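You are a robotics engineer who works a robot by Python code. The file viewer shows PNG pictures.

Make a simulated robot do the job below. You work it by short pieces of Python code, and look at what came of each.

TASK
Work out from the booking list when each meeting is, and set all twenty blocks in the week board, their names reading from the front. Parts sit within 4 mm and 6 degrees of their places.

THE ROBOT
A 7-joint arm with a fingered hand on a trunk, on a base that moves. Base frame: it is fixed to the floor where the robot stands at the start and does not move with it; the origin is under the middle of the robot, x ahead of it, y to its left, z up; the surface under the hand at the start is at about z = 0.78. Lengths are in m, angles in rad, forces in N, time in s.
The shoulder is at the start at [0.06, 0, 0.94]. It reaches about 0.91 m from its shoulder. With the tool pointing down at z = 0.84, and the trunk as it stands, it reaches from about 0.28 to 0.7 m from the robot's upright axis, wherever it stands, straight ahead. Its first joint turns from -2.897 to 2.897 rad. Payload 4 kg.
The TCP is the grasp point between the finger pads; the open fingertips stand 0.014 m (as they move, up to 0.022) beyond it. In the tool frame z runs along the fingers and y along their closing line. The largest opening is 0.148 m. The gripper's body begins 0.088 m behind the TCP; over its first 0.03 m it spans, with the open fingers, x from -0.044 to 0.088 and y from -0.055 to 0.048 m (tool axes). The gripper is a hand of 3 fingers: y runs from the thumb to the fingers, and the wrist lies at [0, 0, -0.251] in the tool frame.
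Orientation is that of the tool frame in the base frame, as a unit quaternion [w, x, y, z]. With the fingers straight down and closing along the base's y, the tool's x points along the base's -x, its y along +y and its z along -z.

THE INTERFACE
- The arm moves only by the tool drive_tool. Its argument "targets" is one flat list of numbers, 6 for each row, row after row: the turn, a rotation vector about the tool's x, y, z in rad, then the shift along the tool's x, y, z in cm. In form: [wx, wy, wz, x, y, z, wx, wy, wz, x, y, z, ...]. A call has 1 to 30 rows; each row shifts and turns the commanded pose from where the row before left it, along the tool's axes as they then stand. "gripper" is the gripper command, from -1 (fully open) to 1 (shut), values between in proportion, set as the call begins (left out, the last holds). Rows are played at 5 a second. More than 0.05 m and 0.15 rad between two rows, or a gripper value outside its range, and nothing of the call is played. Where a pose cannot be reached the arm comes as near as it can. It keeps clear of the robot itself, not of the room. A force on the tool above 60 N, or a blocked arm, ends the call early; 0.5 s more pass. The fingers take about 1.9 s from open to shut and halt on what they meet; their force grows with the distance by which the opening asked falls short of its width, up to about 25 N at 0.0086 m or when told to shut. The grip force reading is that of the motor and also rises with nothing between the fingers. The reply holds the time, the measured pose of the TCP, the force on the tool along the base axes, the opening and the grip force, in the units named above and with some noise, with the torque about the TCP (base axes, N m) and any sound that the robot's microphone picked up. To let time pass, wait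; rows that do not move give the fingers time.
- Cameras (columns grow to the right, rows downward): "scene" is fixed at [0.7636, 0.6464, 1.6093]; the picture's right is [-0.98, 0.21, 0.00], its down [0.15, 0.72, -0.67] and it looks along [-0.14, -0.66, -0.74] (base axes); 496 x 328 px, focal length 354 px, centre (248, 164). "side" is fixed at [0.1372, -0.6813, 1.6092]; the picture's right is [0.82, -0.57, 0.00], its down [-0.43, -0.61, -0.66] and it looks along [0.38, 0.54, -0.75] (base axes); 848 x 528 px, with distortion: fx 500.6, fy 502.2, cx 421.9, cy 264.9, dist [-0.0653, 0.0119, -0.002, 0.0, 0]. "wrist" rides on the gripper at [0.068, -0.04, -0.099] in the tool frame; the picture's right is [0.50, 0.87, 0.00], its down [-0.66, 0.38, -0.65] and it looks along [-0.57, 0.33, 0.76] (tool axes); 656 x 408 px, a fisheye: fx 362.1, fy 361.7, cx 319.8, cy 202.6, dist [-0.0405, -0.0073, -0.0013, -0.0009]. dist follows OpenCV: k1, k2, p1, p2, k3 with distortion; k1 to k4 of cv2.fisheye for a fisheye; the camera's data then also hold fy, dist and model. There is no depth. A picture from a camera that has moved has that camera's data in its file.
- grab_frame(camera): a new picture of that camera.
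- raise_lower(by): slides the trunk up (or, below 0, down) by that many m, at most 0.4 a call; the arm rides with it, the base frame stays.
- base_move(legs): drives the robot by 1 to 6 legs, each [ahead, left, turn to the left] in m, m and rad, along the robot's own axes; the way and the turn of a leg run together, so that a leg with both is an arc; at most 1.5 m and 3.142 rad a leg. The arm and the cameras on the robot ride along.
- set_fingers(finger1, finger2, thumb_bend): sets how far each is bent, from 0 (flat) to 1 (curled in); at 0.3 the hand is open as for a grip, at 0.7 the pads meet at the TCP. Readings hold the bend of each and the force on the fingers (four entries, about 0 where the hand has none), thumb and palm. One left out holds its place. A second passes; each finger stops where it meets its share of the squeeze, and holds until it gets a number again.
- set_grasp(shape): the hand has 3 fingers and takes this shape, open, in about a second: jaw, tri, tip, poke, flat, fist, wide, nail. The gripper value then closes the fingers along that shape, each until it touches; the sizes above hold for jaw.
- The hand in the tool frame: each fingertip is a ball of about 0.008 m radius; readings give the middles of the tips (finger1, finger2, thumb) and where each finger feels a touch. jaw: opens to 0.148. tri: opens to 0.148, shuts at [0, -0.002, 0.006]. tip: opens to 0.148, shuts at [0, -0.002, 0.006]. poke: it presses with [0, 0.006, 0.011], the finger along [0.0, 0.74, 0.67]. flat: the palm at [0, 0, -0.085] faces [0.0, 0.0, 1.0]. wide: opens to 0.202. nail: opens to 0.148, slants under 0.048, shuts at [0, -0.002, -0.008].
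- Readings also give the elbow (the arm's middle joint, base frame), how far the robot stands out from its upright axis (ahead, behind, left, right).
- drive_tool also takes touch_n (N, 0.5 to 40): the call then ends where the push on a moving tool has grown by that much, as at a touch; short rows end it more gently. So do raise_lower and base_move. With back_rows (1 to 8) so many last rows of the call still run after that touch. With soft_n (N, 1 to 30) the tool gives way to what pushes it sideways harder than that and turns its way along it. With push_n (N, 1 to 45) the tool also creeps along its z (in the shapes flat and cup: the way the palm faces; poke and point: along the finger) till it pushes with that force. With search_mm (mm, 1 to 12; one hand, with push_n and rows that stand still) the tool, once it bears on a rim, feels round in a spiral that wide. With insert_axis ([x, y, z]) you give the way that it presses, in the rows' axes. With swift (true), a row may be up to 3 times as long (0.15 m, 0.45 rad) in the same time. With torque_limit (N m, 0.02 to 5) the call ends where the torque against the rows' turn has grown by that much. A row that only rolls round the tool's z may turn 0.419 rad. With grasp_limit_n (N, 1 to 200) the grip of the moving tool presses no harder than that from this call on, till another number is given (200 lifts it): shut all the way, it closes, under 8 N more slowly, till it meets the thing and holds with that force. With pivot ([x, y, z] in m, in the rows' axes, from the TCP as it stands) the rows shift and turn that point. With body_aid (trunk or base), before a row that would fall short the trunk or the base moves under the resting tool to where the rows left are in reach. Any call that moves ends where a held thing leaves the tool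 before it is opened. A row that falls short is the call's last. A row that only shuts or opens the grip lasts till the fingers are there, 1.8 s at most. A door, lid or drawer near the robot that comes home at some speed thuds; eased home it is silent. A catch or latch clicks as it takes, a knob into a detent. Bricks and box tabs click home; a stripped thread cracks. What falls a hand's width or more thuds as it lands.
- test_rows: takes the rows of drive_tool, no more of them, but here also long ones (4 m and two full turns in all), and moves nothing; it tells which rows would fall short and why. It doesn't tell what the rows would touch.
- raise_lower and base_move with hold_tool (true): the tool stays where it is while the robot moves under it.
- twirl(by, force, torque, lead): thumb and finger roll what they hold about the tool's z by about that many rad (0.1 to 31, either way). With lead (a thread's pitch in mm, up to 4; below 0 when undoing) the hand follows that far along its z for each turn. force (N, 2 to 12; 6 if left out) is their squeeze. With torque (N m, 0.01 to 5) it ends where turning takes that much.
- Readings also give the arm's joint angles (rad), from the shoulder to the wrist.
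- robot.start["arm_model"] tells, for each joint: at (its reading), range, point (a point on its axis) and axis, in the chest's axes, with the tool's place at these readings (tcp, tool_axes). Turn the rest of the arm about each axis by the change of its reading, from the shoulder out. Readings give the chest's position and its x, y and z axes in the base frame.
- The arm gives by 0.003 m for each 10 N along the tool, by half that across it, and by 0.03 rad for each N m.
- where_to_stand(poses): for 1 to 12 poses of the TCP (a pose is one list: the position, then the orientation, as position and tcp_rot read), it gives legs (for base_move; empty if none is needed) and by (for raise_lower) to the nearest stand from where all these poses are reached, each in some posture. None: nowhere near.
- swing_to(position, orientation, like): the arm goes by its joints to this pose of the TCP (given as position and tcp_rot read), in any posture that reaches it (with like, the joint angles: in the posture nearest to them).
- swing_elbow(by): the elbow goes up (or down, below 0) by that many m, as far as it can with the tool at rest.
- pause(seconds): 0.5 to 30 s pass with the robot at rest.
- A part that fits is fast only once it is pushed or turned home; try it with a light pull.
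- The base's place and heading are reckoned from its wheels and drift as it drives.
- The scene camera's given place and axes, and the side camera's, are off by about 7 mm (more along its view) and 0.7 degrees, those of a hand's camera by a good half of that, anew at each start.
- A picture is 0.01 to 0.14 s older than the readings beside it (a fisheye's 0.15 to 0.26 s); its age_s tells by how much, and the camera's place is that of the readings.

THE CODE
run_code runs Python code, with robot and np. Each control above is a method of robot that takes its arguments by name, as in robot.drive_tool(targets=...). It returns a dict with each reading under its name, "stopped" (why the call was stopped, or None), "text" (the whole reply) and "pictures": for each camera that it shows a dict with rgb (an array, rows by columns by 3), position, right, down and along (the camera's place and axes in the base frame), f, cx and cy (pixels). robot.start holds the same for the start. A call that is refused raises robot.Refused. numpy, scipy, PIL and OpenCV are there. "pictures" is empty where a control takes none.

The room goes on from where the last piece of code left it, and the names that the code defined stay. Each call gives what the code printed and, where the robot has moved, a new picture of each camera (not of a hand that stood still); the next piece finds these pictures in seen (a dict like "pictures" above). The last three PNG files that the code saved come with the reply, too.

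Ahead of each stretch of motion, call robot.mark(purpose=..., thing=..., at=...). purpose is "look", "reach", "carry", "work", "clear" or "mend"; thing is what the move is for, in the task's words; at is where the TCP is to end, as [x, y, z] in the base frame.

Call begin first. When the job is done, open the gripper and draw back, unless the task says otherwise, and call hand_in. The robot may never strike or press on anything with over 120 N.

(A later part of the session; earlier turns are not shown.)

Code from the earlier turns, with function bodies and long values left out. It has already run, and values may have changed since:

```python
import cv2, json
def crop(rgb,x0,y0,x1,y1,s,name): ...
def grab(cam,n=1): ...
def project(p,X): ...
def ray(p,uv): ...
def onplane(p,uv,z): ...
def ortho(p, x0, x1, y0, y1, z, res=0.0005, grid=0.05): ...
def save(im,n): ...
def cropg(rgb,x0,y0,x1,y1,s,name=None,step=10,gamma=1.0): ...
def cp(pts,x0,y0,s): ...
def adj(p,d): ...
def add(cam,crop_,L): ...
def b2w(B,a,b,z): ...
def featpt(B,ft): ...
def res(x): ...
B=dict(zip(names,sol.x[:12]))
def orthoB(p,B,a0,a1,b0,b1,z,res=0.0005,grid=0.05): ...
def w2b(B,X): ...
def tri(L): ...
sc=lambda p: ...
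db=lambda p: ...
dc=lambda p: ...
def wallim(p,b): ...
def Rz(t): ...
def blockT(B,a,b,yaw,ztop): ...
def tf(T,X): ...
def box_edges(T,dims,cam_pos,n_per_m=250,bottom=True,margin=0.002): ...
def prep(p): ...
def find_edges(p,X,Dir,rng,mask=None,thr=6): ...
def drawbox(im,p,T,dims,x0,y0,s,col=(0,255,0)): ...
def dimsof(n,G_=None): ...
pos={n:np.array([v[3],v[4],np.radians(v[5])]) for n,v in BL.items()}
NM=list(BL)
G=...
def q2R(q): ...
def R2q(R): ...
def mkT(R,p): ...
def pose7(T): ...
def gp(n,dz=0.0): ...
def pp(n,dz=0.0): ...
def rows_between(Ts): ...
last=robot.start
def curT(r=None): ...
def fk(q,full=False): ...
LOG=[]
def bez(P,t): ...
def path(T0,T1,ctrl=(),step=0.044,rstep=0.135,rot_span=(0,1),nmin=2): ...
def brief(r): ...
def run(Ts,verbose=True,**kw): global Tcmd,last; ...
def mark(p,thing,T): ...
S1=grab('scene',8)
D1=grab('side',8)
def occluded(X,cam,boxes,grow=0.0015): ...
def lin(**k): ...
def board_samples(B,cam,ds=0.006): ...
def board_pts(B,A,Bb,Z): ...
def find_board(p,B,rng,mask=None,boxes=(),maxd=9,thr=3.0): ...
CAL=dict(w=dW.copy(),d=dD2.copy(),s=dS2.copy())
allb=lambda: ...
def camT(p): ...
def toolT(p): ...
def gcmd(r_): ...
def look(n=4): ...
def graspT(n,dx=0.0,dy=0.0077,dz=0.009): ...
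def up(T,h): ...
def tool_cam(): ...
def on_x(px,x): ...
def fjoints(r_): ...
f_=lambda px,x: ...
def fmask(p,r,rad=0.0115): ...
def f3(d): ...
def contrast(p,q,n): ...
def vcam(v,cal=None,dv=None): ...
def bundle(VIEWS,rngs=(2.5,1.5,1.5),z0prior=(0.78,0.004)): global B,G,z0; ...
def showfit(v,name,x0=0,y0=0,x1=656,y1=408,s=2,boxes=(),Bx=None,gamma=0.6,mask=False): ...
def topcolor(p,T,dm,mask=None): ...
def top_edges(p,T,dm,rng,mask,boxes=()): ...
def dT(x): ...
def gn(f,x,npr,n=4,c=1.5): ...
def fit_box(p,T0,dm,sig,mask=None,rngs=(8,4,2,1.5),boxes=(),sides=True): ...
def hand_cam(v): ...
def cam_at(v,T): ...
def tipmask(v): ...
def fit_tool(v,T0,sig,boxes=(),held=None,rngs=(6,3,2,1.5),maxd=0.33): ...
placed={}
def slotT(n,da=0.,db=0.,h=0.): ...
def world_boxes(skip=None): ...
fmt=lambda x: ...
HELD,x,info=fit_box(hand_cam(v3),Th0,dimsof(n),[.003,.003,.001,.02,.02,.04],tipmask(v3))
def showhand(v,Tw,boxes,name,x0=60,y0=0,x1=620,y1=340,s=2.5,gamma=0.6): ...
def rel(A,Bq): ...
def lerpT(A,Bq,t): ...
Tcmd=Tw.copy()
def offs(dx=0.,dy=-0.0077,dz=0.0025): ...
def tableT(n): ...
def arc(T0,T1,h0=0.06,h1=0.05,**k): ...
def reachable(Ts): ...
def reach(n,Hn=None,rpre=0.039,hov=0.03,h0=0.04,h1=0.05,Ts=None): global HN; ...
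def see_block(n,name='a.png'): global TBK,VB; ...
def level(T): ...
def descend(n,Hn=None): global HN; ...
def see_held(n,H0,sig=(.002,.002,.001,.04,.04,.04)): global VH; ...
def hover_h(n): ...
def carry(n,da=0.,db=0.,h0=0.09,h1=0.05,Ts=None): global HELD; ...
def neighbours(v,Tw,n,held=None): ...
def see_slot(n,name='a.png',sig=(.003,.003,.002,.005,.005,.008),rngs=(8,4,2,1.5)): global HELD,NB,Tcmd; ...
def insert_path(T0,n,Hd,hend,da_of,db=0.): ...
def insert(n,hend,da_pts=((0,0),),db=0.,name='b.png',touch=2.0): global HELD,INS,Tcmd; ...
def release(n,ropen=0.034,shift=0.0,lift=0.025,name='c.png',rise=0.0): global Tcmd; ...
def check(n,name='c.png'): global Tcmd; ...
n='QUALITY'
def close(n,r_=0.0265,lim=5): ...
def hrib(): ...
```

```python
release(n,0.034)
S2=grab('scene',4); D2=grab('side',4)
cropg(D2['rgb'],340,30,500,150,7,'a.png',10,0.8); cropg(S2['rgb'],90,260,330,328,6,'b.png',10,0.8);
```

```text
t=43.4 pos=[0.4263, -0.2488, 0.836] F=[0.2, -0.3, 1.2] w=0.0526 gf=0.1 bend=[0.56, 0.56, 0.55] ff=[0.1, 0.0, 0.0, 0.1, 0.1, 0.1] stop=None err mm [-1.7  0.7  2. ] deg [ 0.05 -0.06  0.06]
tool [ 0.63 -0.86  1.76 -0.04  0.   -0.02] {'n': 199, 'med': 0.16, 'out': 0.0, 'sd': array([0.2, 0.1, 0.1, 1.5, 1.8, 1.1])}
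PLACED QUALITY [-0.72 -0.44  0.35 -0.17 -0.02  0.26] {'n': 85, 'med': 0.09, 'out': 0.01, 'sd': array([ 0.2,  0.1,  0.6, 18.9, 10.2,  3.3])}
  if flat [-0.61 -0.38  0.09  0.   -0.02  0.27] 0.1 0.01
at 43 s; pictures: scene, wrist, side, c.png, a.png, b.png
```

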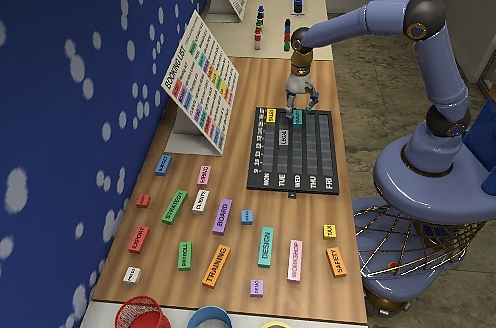

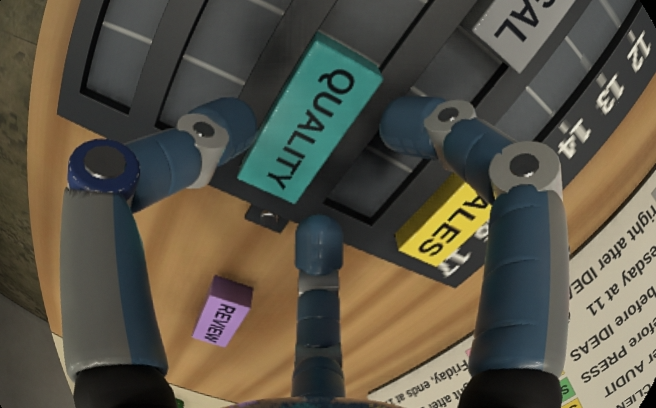

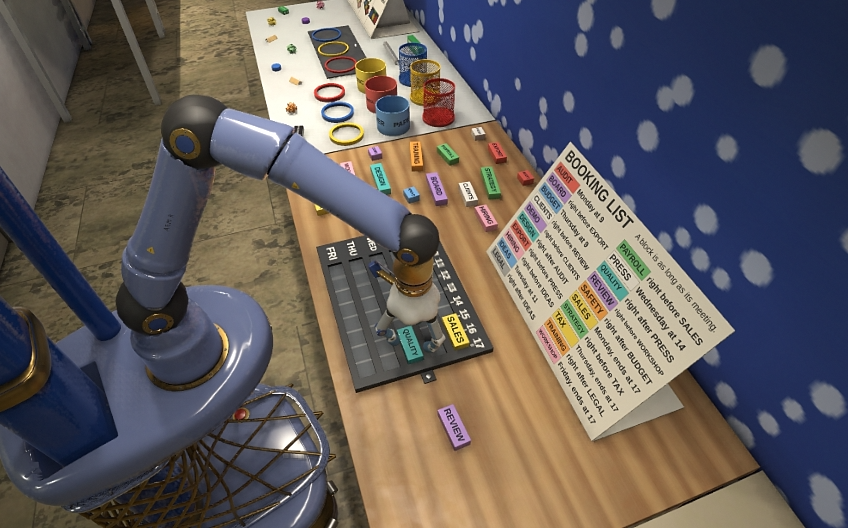

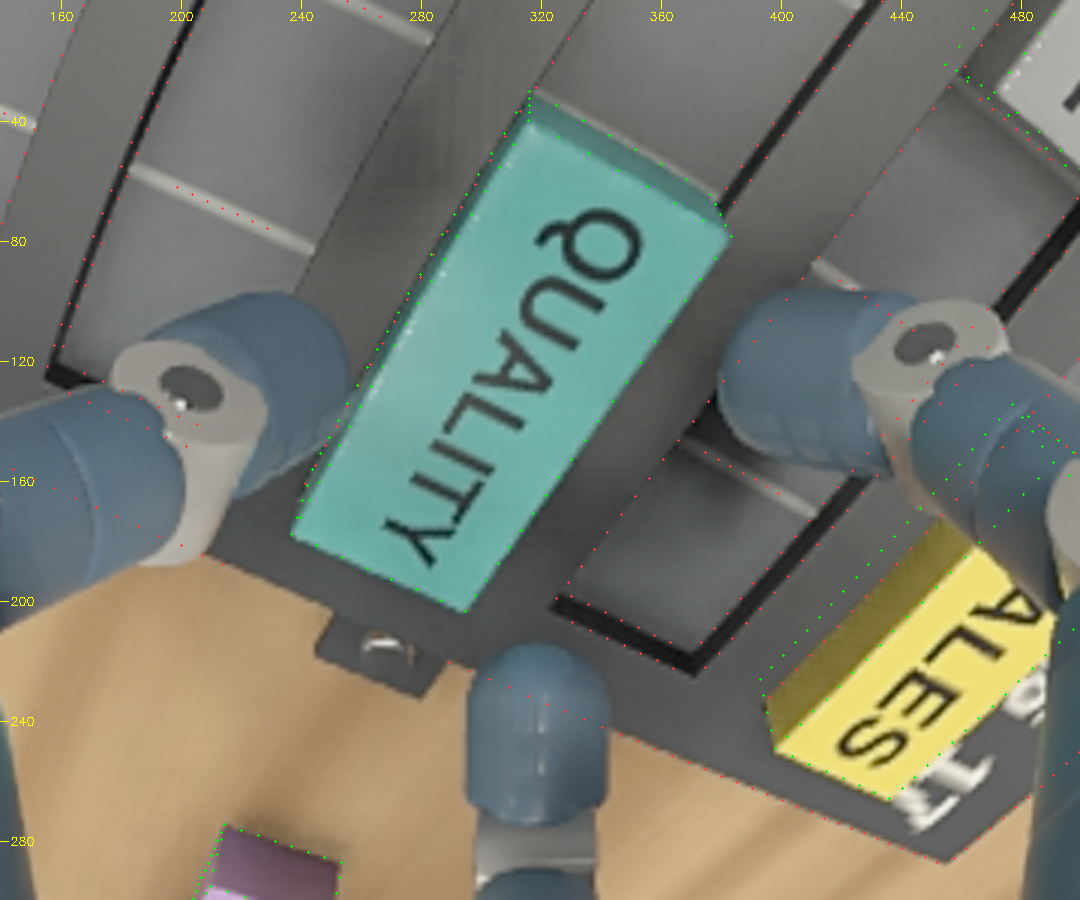

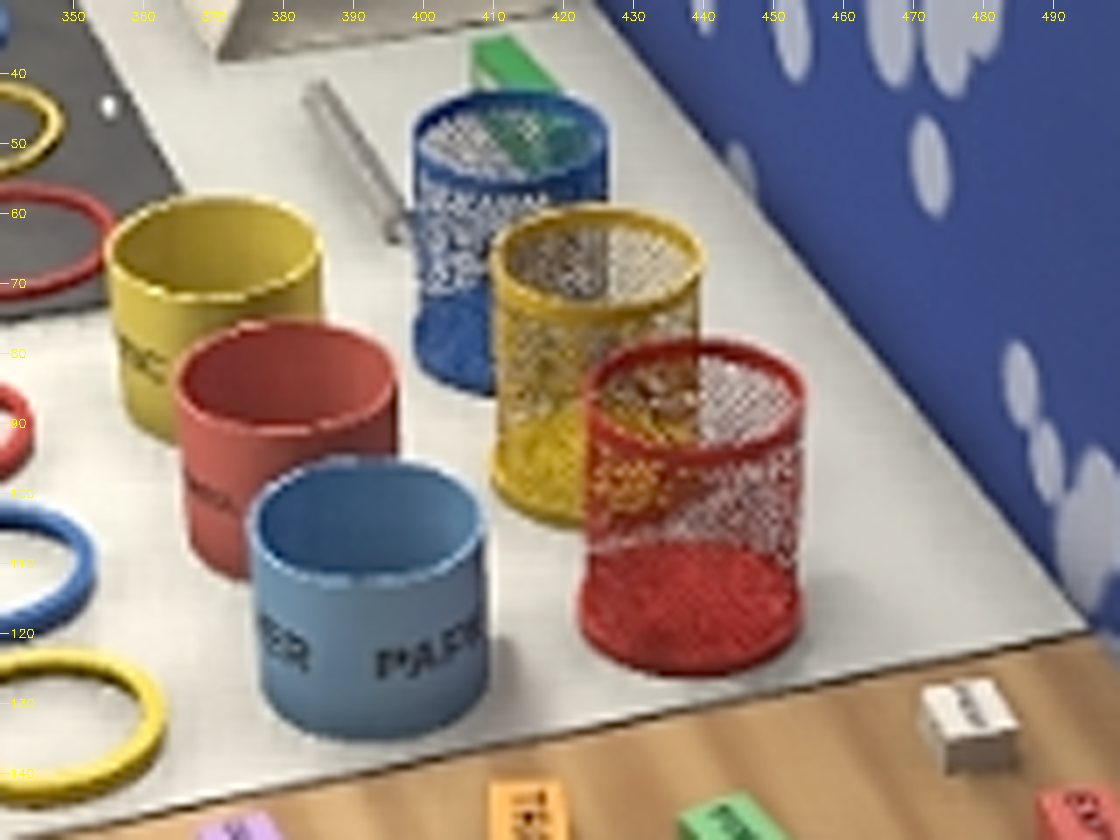

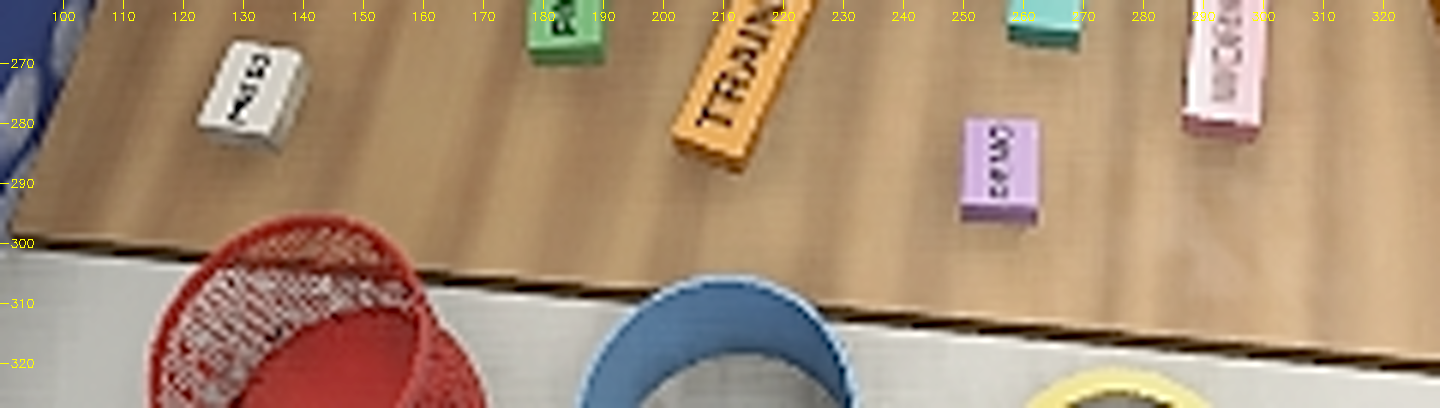

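```python
Dc=adj(D2,CAL['d']); Sc=adj(S2,CAL['s'])
for nm,bot,top in [('red',(690,610),(695,400)),('blue',(375,675),(367,520))]:
    c=onplane(Dc,cp([bot],340,30,7),0.783)[0]; zs=np.linspace(0.8,0.95,151)
    z=zs[np.argmin(np.linalg.norm(project(Dc,np.c_[np.tile(c[:2],(151,1)),zs])-cp([top],340,30,7),axis=1))]
    print(nm,w2b(B,c).round(3),z,'radius',(16/500*np.linalg.norm(c-Dc['position'])).round(3))
def ret(r):
    global last
    last=r; LOG.append({k:v for k,v in r.items() if k!='pictures'}); print(brief(r),r['robot x, y, heading'],r['chest position'],r['stands out'],r['joint angles'])
mark('reach','AUDIT block',up(Tcmd,0.2))
r=robot.raise_lower(by=0.2); ret(r); Tcmd=up(Tcmd,0.2)
S2=grab('scene',4); D2=grab('side',4)
cropg(S2['rgb'],330,60,496,328,5,'a.png',20,0.6); cropg(D2['rgb'],0,150,400,528,3,'b.png',20,0.6);
```

```text
red [-0.486 -0.218  0.783] 0.88 radius 0.05
blue [-0.482 -0.076  0.783] 0.855 radius 0.049
t=46.3 pos=[0.4258, -0.2497, 1.0332] F=[-0.1, 0.2, -0.7] w=0.0521 gf=0.0 bend=[0.56, 0.56, 0.55] ff=[0.0, 0.1, 0.1, 0.0, 0.1, 0.1] stop=None [0.0001, -0.0023, 0.006] [0.0007, -0.0003, 1.1391] [0.484, 0.285, 0.322, 0.322] [0.122, 0.45, -0.623, 1.785, 0.323, 1.026, -0.588]
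at 46 s; pictures: scene, wrist, side, a.png, b.png
```

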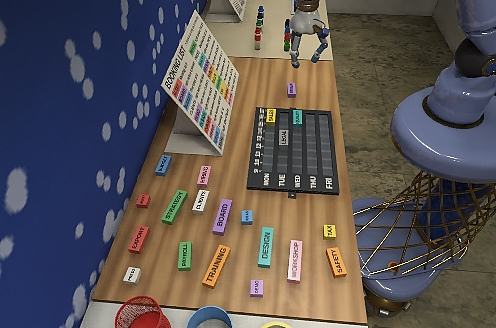

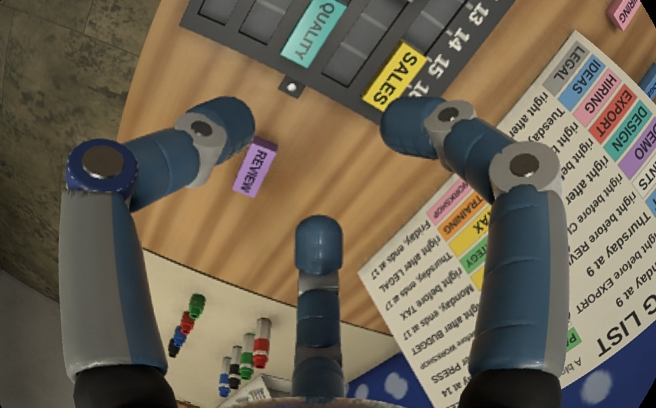

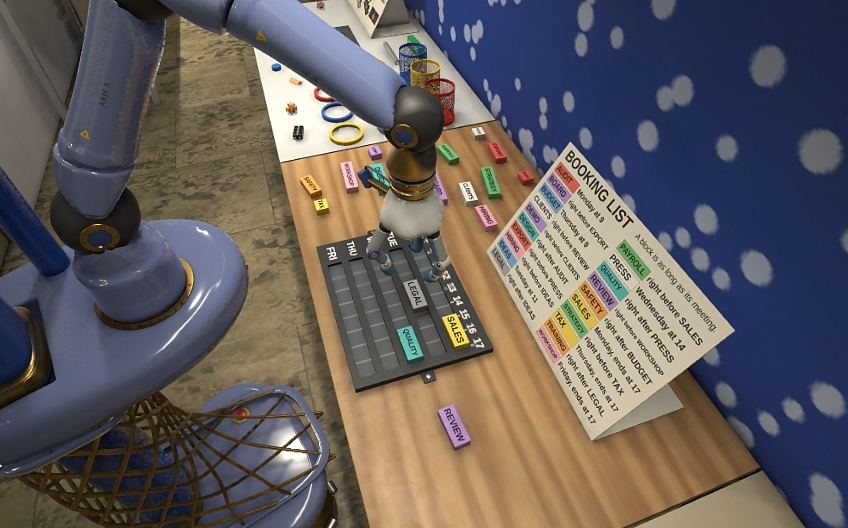

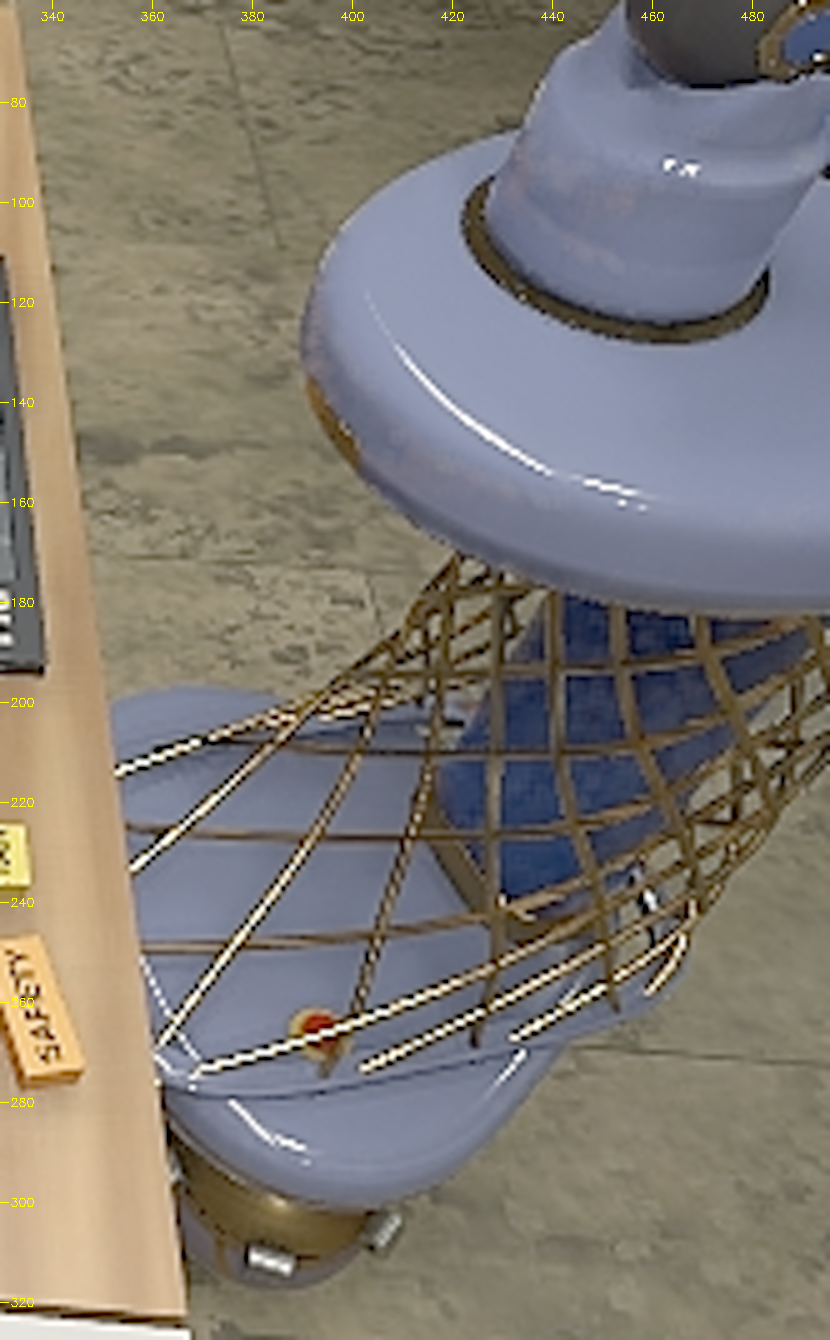

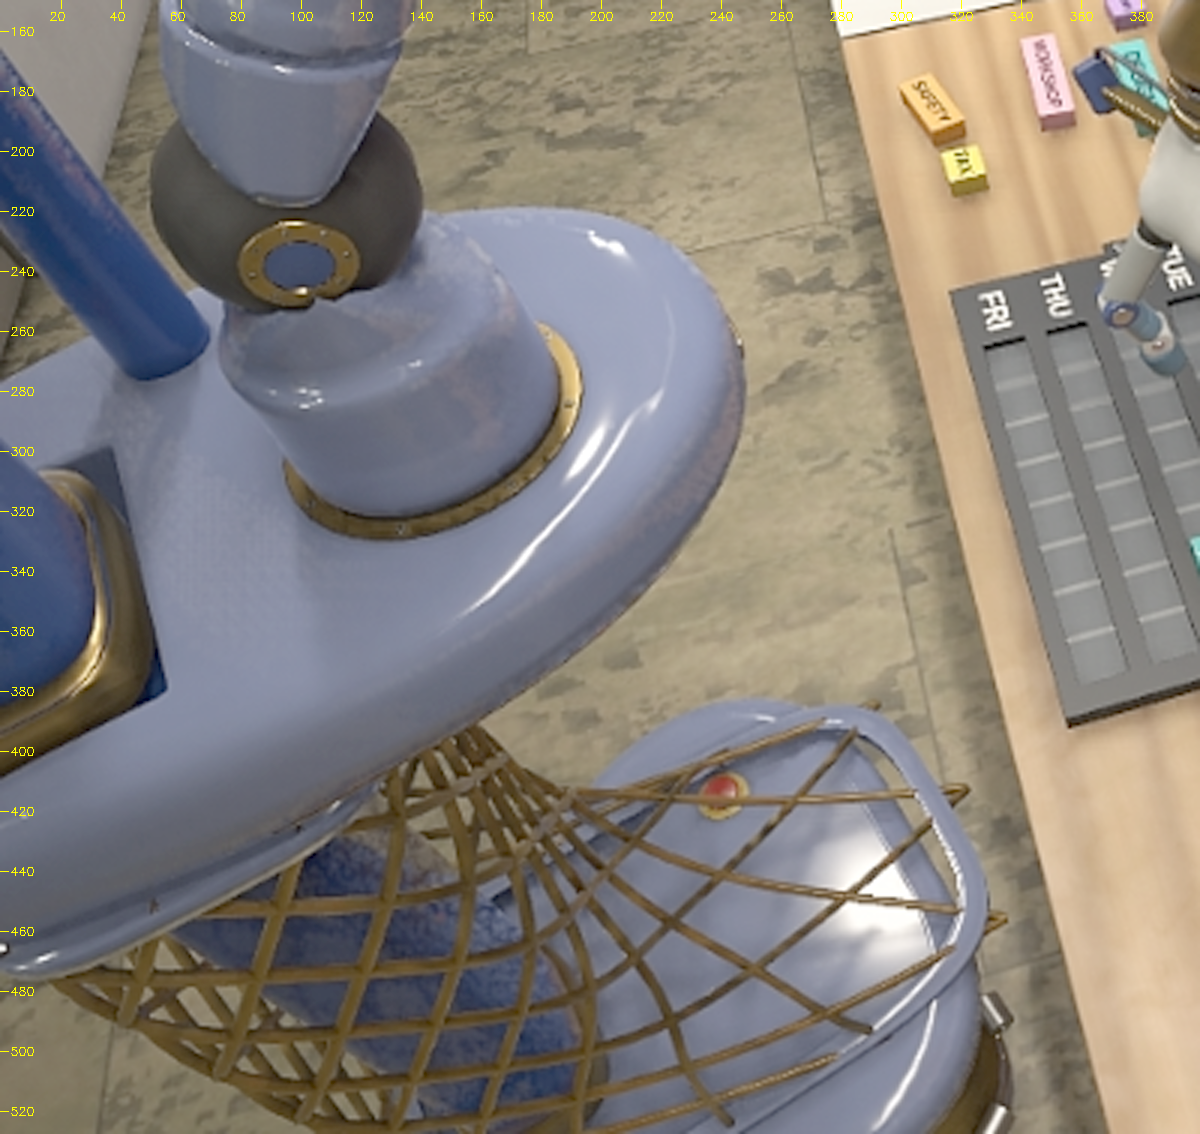

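```python
Dc=adj(D2,CAL['d']); Sc=adj(S2,CAL['s'])
def plane_y(p,y,res=0.0012):
    Xs,Zs=np.meshgrid(np.arange(-0.35,0.35,res),np.arange(1.1,0.2,-res)); uv=project(p,np.stack([Xs,0*Xs+y,Zs],-1)).astype(np.float32)
    im=(255*(cv2.remap(p['rgb'],uv[...,0],uv[...,1],cv2.INTER_CUBIC)/255)**0.6).astype(np.uint8)
    for z in (0.745,0.78,0.9): r=int((1.1-z)/res); cv2.line(im,(0,r),(600,r),(255,0,0),1)
    for x in np.arange(-0.3,0.31,0.1): c=int((x+0.35)/res); cv2.line(im,(c,0),(c,750),(255,255,0),1); cv2.putText(im,'%.1f'%x,(c+2,14),0,0.45,(255,255,0),1)
    return im
save(np.hstack([plane_y(Sc,0),plane_y(Dc,0)]),'a.png')
def plat(z,ax=0.225,ay=0.165,x0=-0.02):
    t=np.linspace(-np.pi/2,np.pi/2,60); P=np.c_[x0+(ax-x0)*np.cos(t)**0.85,ay*np.sign(t)*abs(np.sin(t))**0.85]
    P=np.r_[np.c_[np.linspace(-0.25,x0,12),[-ay]*12],P,np.c_[np.linspace(x0,-0.25,12),[ay]*12]]; return np.c_[P,[z]*len(P)]
ims=[]
for p,(x0,y0,x1,y1,s) in((Sc,(370,60,496,220,5)),(Dc,(0,180,280,500,2.5))):
    im=cropg(p['rgb'],x0,y0,x1,y1,s,None,20,0.6)
    for z,c in((0.977,(255,0,0)),(0.93,(0,255,0)),(0.89,(255,255,0))):
        for u,w in project(p,np.nan_to_num(plat(z))): cv2.circle(im,(int((u-x0+.5)*s),int((w-y0+.5)*s)),2,c,-1)
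    ims.append(im)
save(np.hstack(ims),'b.png')
```

```text
at 46 s; pictures: a.png, b.png
```

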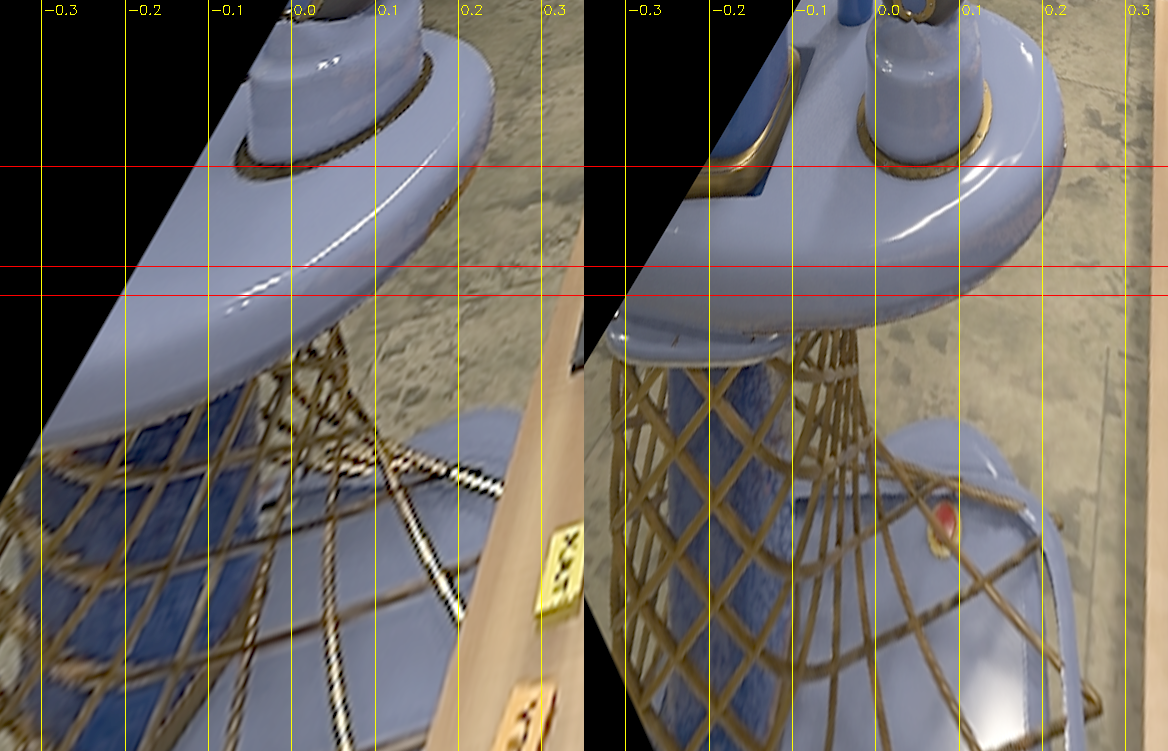

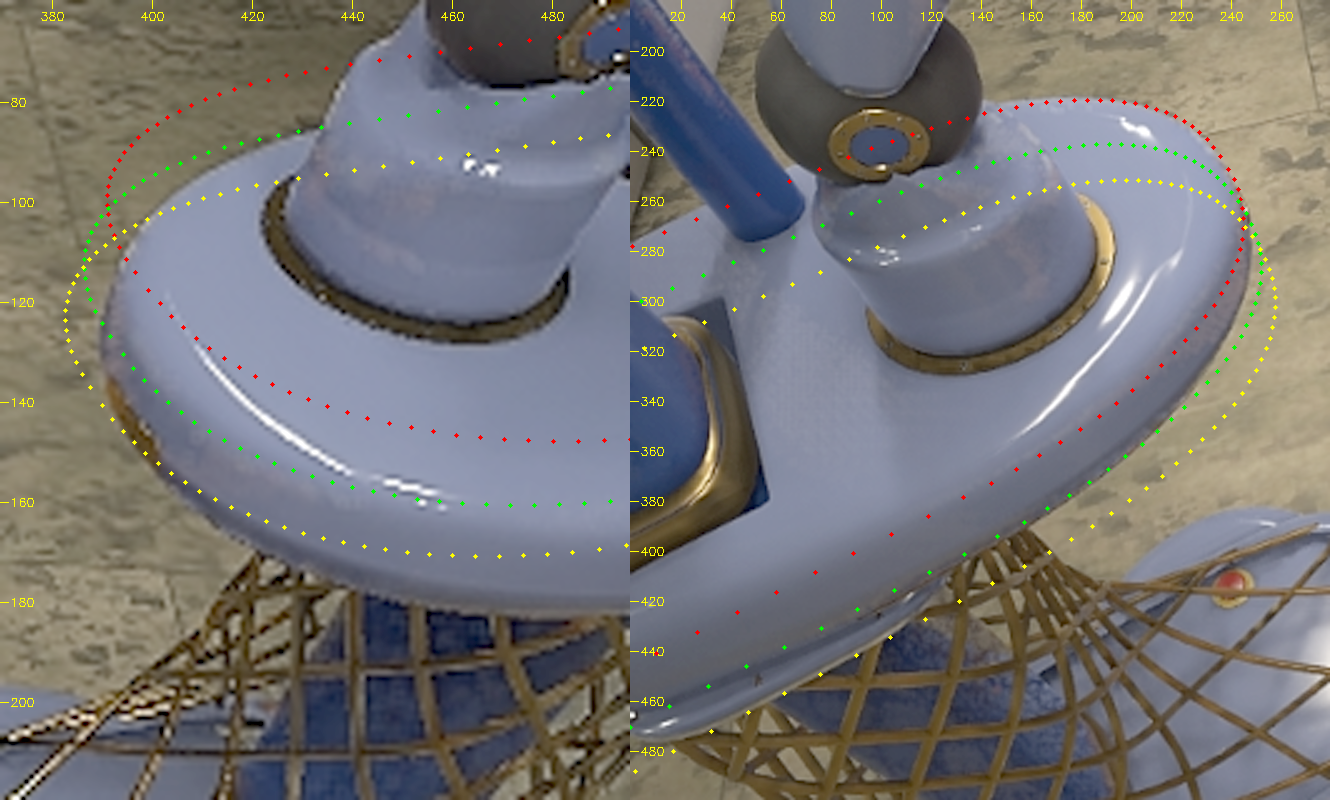

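```python
def rob2b(st,P):
    a0,b0,h=st; P=np.atleast_2d(P); return np.c_[a0-P[:,0]*np.sin(h)-P[:,1]*np.cos(h), b0-P[:,0]*np.cos(h)+P[:,1]*np.sin(h)]
def b2rob(st,Q):
    a0,b0,h=st; Q=np.atleast_2d(Q)[:,:2]-[a0,b0]; return np.c_[-Q[:,0]*np.sin(h)-Q[:,1]*np.cos(h), -Q[:,0]*np.cos(h)+Q[:,1]*np.sin(h)]
t=np.linspace(0,2*np.pi,40)
FOOT=np.r_[np.c_[[0.26]*15,np.linspace(-0.14,0.14,15)],np.c_[np.linspace(0.26,0.22,5),np.linspace(0.14,0.25,5)],np.c_[np.linspace(0.26,0.22,5),-np.linspace(0.14,0.25,5)],
  np.c_[0.14+0.09*np.cos(t),0.243+0.09*np.sin(t)],np.c_[0.14+0.09*np.cos(t),-0.243+0.09*np.sin(t)],np.c_[np.linspace(0.1,-0.25,12),np.linspace(0.3,0.14,12)]]
LAT=np.c_[-0.17+0.15*np.sign(np.cos(t))*abs(np.cos(t))**0.7,0.13*np.sign(np.sin(t))*abs(np.sin(t))**0.7]
PL=np.nan_to_num(plat(0,0.215,0.165)[:,:2])+[0,0.02]
def legd(st):
    Q=rob2b(st,FOOT); return np.hypot(np.maximum(0,abs(Q[:,0]+0.425)-0.067),np.maximum(0,abs(Q[:,1]-0.203)-0.025)).min()
def margins(st,picks,places):
    sh=rob2b(st,[0.06,0])[0]; R={k:round(float(np.linalg.norm(np.array(v)-sh)),3) for k,v in picks.items()}
    Pl=rob2b(st,PL); C={}
    for k,v in places.items():
        v=np.array(v); C[k]=round(float(min(np.linalg.norm(Pl-(v+[-0.072,0.043]),axis=1).min()-0.02,np.linalg.norm(Pl-v,axis=1).min()-0.06)),3)
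    return R,C,round(legd(st),3),round(rob2b(st,LAT)[:,1].min()-0.263,3)
picks=dict(PRESS=(-0.336,-0.276),AUDIT=(-0.136,-0.315),EXPORT=(-0.258,-0.313),BUDGET=(-0.015,-0.314))
places=dict(mon9=(0.018,0.03),design=(0.09,0.008),ideas=(0.09,0.077),hiring=(0.036,0.054),export=(0.144,0.1),press=(0.198,0.123),strat=(0.198,0.146))
for st in [(-0.054,0.339,50),(-0.06,0.345,45),(-0.05,0.345,40),(-0.06,0.345,55),(-0.06,0.35,60),(-0.04,0.33,30),(-0.065,0.355,50),(-0.07,0.36,55)]:
    print(st,*margins((st[0],st[1],np.radians(st[2])),picks,places),sep='\n   ')
print(w2b(B,[0,0,0]),np.degrees(B['th']))
for b in np.arange(-0.37,-0.395,-0.003):
    i1,i2=wallim(adj(S1,CAL['s']),b),wallim(adj(D1,CAL['d']),b); m=(i1.sum(2)>0)&(i2.sum(2)>0)
    print(round(b,3),np.corrcoef(i1[...,0][m],i2[...,0][m])[0,1].round(3),end='; ')
print({k:pos[k].round(3) for k in('AUDIT','BUDGET','EXPORT','PRESS')})
print(w2b(B,tri([(adj(S1,CAL['s']),sc((483,254))),(adj(D1,CAL['d']),dc((439,425)))])[0]))
```

```text
(-0.054, 0.339, 50)
   {'PRESS': 0.623, 'AUDIT': 0.616, 'EXPORT': 0.633, 'BUDGET': 0.62}
   {'mon9': 0.075, 'design': 0.12, 'ideas': 0.058, 'hiring': 0.057, 'export': 0.068, 'press': 0.083, 'strat': 0.066}
   0.045
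   0.031
(-0.06, 0.345, 45)
   {'PRESS': 0.624, 'AUDIT': 0.618, 'EXPORT': 0.635, 'BUDGET': 0.623}
   {'mon9': 0.077, 'design': 0.123, 'ideas': 0.063, 'hiring': 0.06, 'export': 0.075, 'press': 0.093, 'strat': 0.077}
   0.034
   0.047
(-0.05, 0.345, 40)
   {'PRESS': 0.626, 'AUDIT': 0.616, 'EXPORT': 0.635, 'BUDGET': 0.617}
   {'mon9': 0.069, 'design': 0.114, 'ideas': 0.053, 'hiring': 0.051, 'export': 0.066, 'press': 0.086, 'strat': 0.071}
   0.035
   0.055
(-0.06, 0.345, 55)
   {'PRESS': 0.629, 'AUDIT': 0.626, 'EXPORT': 0.641, 'BUDGET': 0.632}
   {'mon9': 0.088, 'design': 0.132, 'ideas': 0.07, 'hiring': 0.07, 'export': 0.077, 'press': 0.089, 'strat': 0.069}
   0.051
   0.028
(-0.06, 0.35, 60)
   {'PRESS': 0.637, 'AUDIT': 0.635, 'EXPORT': 0.65, 'BUDGET': 0.641}
   {'mon9': 0.098, 'design': 0.14, 'ideas': 0.076, 'hiring': 0.079, 'export': 0.081, 'press': 0.088, 'strat': 0.067}
   0.059
   0.023
(-0.04, 0.33, 30)
   {'PRESS': 0.615, 'AUDIT': 0.597, 'EXPORT': 0.62, 'BUDGET': 0.595}
   {'mon9': 0.041, 'design': 0.084, 'ideas': 0.024, 'hiring': 0.021, 'export': 0.04, 'press': 0.066, 'strat': 0.052}
   0.017
   0.057
(-0.065, 0.355, 50)
   {'PRESS': 0.634, 'AUDIT': 0.632, 'EXPORT': 0.646, 'BUDGET': 0.638}
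   {'mon9': 0.094, 'design': 0.139, 'ideas': 0.077, 'hiring': 0.076, 'export': 0.087, 'press': 0.103, 'strat': 0.085}
   0.047
   0.047
(-0.07, 0.36, 55)
   {'PRESS': 0.639, 'AUDIT': 0.641, 'EXPORT': 0.654, 'BUDGET': 0.648}
   {'mon9': 0.105, 'design': 0.15, 'ideas': 0.087, 'hiring': 0.087, 'export': 0.095, 'press': 0.107, 'strat': 0.087}
   0.052
   0.043
[0.1349446  0.58048552 0.        ] -16.53636009552131
-0.37 0.104; -0.373 0.249; -0.376 0.423; -0.379 0.568; -0.382 0.538; -0.385 0.391; -0.388 0.231; -0.391 0.087; -0.394 -0.025; {'AUDIT': array([-0.137, -0.33 , -0.008]), 'BUDGET': array([ 0.003, -0.307, -0.06 ]), 'EXPORT': array([-0.259, -0.305, -0.1  ]), 'PRESS': array([-0.359, -0.292, -0.065])}
[ 0.0672222  -0.28153675  1.04664899]
at 46 s; pictures: none, as the robot has not moved
```

```python
def st2T(st):
    a0,b0,h=st; return mkT(Rz(B['th']+h),b2w(B,a0,b0,0))
def T2st(T):
    q=w2b(B,T[:3,3]); return (q[0],q[1],np.arctan2(T[1,0],T[0,0])-B['th'])
def leg_to(T0,T1):
    E=np.linalg.inv(T0)@T1; th=np.arctan2(E[1,0],E[0,0])
    V=np.eye(2) if abs(th)<1e-6 else np.array([[np.sin(th),-(1-np.cos(th))],[1-np.cos(th),np.sin(th)]])/th
    return [float(v) for v in np.r_[np.linalg.solve(V,E[:2,3]),th]]
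def odoT(r): x,y,h=r['robot x, y, heading']; return mkT(Rz(h),[x,y,0])
def chestT(r): return mkT(np.array(r['chest axes']).T,r['chest position'])
STB=(-0.05,0.342,np.radians(48))
Tb0=np.eye(4); Tmid=st2T((0.0,0.47,np.radians(48)))
lg=leg_to(Tb0,Tmid); print(lg,Tmid[:2,3])
Trel=np.linalg.inv(Tb0)@Tcmd
mark('reach','AUDIT block',st2T(STB)@Trel)
r=robot.base_move(legs=[lg]); ret(r); print(r['text'])
```

```text
[0.16756409360439153, 0.05581591169366393, 0.5491441109950274] [0.14432421 0.0979164 ]
t=48.7 pos=[0.6372, 0.1039, 1.0345] F=[-0.2, 0.1, -0.1] w=0.0521 gf=0.0 bend=[0.56, 0.56, 0.55] ff=[0.1, 0.0, 0.0, 0.0, 0.0, 0.0] stop=None [0.1438, 0.0912, 0.545] [0.1446, 0.0958, 1.1389] [0.484, 0.343, 0.322, 0.322] [0.122, 0.449, -0.623, 1.785, 0.323, 1.028, -0.588]
time: 48.7
position: [0.6372, 0.1039, 1.0345]
tcp_rot: [-0.014, 0.609, 0.793, 0.004]
ft_force: [-0.2, 0.1, -0.1]
ft_torque: [0.01, 0.0, 0.0]
grip_width: 0.0521
finger_force: 0.0
shape: jaw
bend: [0.56, 0.56, 0.55]
finger forces: [0.1, 0.0, 0.0, 0.0, 0.0, 0.0]
fingertips: [[0.029, 0.016, 0.0064], [-0.0288, 0.0172, 0.0061], [0.0004, -0.0336, 0.0061]]
joint angles: [0.122, 0.449, -0.623, 1.785, 0.323, 1.028, -0.588]
elbow: [0.3631, 0.1797, 1.4266]
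trunk travel left (down, up): [-0.574, 0.016]
robot x, y, heading: [0.1438, 0.0912, 0.545]
stands out: [0.484, 0.343, 0.322, 0.322]
chest position: [0.1446, 0.0958, 1.1389]
chest axes: [[0.8551, 0.5185, 0.0001], [-0.5185, 0.8551, 0.0], [0.0, 0.0, 1.0]]
at 49 s; pictures: scene, wrist, side
```

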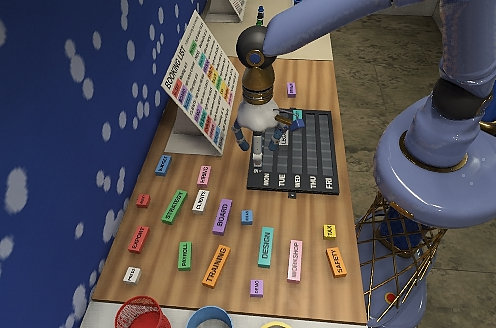

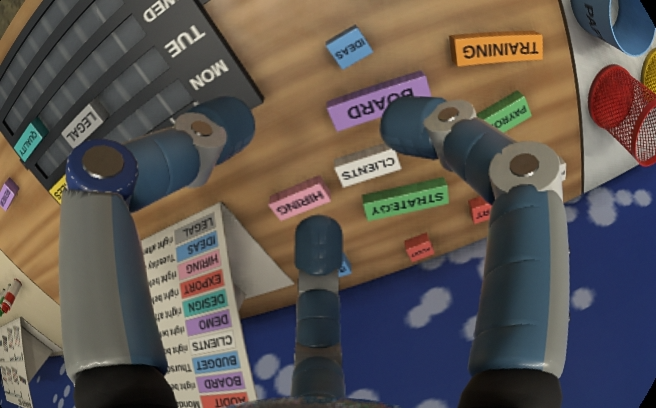

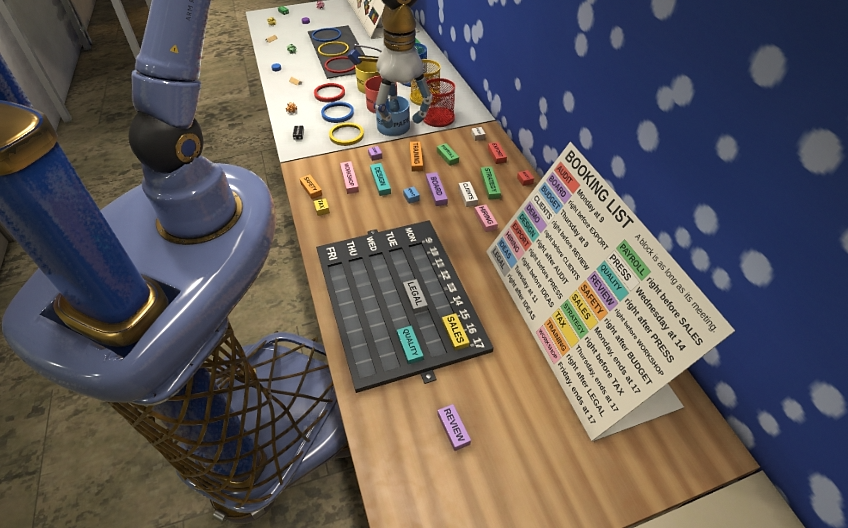

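```python
def fit_all(v,T0,sig,rngs=(10,6,3,2,1.5),skip=None,held=None,maxd=0.7):
    x=np.zeros(6); sig=np.array(sig); m=fmask(v['p'],v['r']); WB={k:(placed[k] if k in placed else tableT(k),dimsof(k)) for k in NM if k!=skip}
    for rng in rngs:
        T=T0@dT(x); p=cam_at(v,T); hb=[(T@held[0],held[1])] if held else []; Xs=[];Q=[];N=[];Wt=[]
        if rng<=6:
            try:
                e=find_board(p,B,rng,m,list(WB.values())+hb,maxd); Xs.append(board_pts(B,e['A'],e['B'],e['Z']));Q.append(e['q']);N.append(e['n']);Wt.append(e['w'])
            except Exception as ex: pass
        for k,(Tb,dm) in WB.items():
            c=Tb[:3,3]; uv=project(p,c)
            if (c-p['position'])@p['along']<0.05 or np.linalg.norm(c-p['position'])>maxd or not(10<uv[0]<646 and 10<uv[1]<385) or m[int(uv[1]),int(uv[0])]: continue
            if occluded(c[None]+[0,0,0.002],p['position'],hb+[LISTBOX],0)[0]: continue
            U,q,nn,ct=top_edges(p,Tb,dm,rng,m,hb); Xs.append(tf(Tb,U*dm));Q.append(q);N.append(nn);Wt.append(np.full(len(U),0.5))
        X,q,nn,wt=map(np.concatenate,(Xs,Q,N,Wt))
        f=lambda x: np.r_[((project(cam_at(v,T0@dT(x)),X)-q)*nn).sum(1)*wt/0.4,3*x/sig]
        x,r0,sd=gn(f,x,6,c=max(1.5,rng*0.8))
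    return T0@dT(x),x,dict(n=len(r0),med=round(float(np.median(abs(r0))*0.4),2),out=round(float(np.mean(abs(r0)>2.5)),2),sd=(sd*3e3).round(1))
LISTBOX=(blockT(B,0.297,-0.225,0,0.95),np.array([0.46,0.18,0.17]))
def showall(v,Tw,name,held=None):
    p=cam_at(v,Tw); im=cropg(p['rgb'],0,0,656,408,2,None,40,0.7); bx=world_boxes()+([held] if held else [])
    A,Bb,Z,d,pol=board_samples(B,p['position'],0.006); X=board_pts(B,A,Bb,Z); X=X[((X-p['position'])@p['along']>0.02)]
    for u,w in project(p,X): cv2.circle(im,(int(round(u*2+.5)),int(round(w*2+.5))),1,(255,60,60),-1)
    for T,dm in bx:
        if (T[:3,3]-p['position'])@p['along']>0.03: drawbox(im,p,T,dm,0,0,2)
    save(im,name)
def flatT(T): return mkT(Rz(np.arctan2(T[1,0],T[0,0])),[T[0,3],T[1,3],0])
Tbase=flatT(chestT(last)); v=look()
Tw,x,info=fit_all(v,Tbase@Trel,[.02,.02,.003,.005,.005,.04]); print(fmt(x),info)
showall(v,Tw,'a.png')
Tbase=flatT(Tw@np.linalg.inv(Trel)); st=T2st(Tbase); print(st[:2],np.degrees(st[2]))
```

```text
[ 2.05  2.22 -1.77  0.09  0.04 -0.12] {'n': 1126, 'med': 0.12, 'out': 0.0, 'sd': array([0.5, 0.4, 0.4, 1.1, 2. , 0.6])}
(0.00012899910515720703, 0.4696585236180248) 47.885169681304234
at 49 s; pictures: a.png
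```

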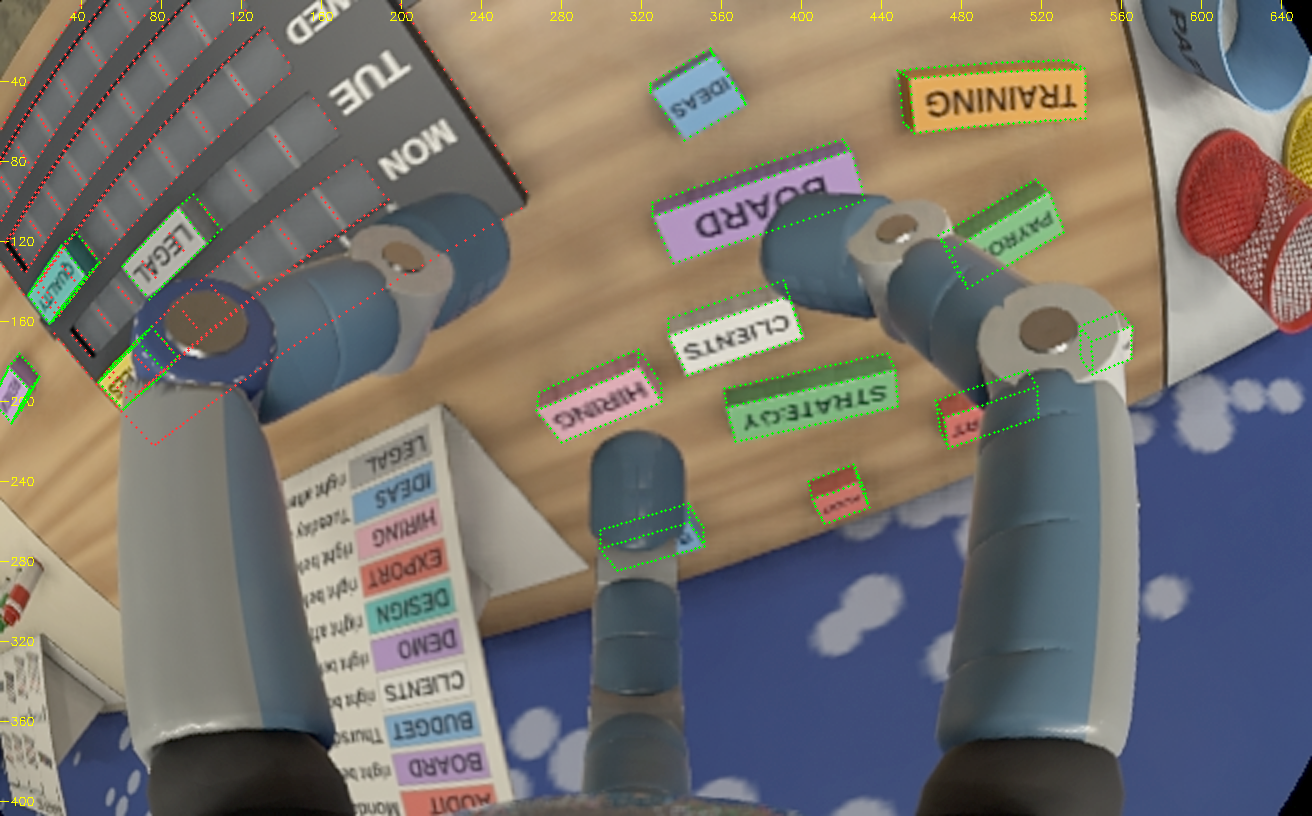

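```python
lg=leg_to(Tbase,st2T(STB)); lg[2]=0.0; print(lg)
C0=flatT(chestT(last))
mark('reach','AUDIT block',st2T(STB)@Trel)
r=robot.base_move(legs=[lg]); ret(r)
Tbase=Tbase@np.linalg.inv(C0)@flatT(chestT(last)); v=look()
Tw,x,info=fit_all(v,Tbase@Trel,[.02,.02,.003,.005,.005,.04]); print(fmt(x),info)
showall(v,Tw,'a.png'); Tcmd=Tw
Tbase=flatT(Tw@np.linalg.inv(Trel)); st=T2st(Tbase); print(st[:2],np.degrees(st[2]),margins(st,picks,places))
```

```text
[0.12273474424568813, -0.06120297422994908, 0.0]
t=50.5 pos=[0.7748, 0.1141, 1.0347] F=[0.3, 0.0, 0.7] w=0.0521 gf=0.0 bend=[0.56, 0.56, 0.55] ff=[0.1, 0.1, 0.1, 0.0, 0.0, 0.0] stop=None [0.2798, 0.1083, 0.542] [0.2803, 0.1069, 1.1382] [0.484, 0.331, 0.321, 0.322] [0.122, 0.449, -0.623, 1.785, 0.323, 1.028, -0.588]
[-2.4   2.28 -2.89 -0.01  0.17  0.06] {'n': 917, 'med': 0.09, 'out': 0.01, 'sd': array([0.6, 0.5, 0.5, 1.5, 2.2, 0.8])}
(-0.05173599911745394, 0.3411472606101295) 47.841374609007055 ({'PRESS': 0.625, 'AUDIT': 0.617, 'EXPORT': 0.635, 'BUDGET': 0.62}, {'mon9': 0.075, 'design': 0.119, 'ideas': 0.057, 'hiring': 0.056, 'export': 0.068, 'press': 0.084, 'strat': 0.068}, 0.043, 0.038)
at 50 s; pictures: scene, wrist, side, a.png
```

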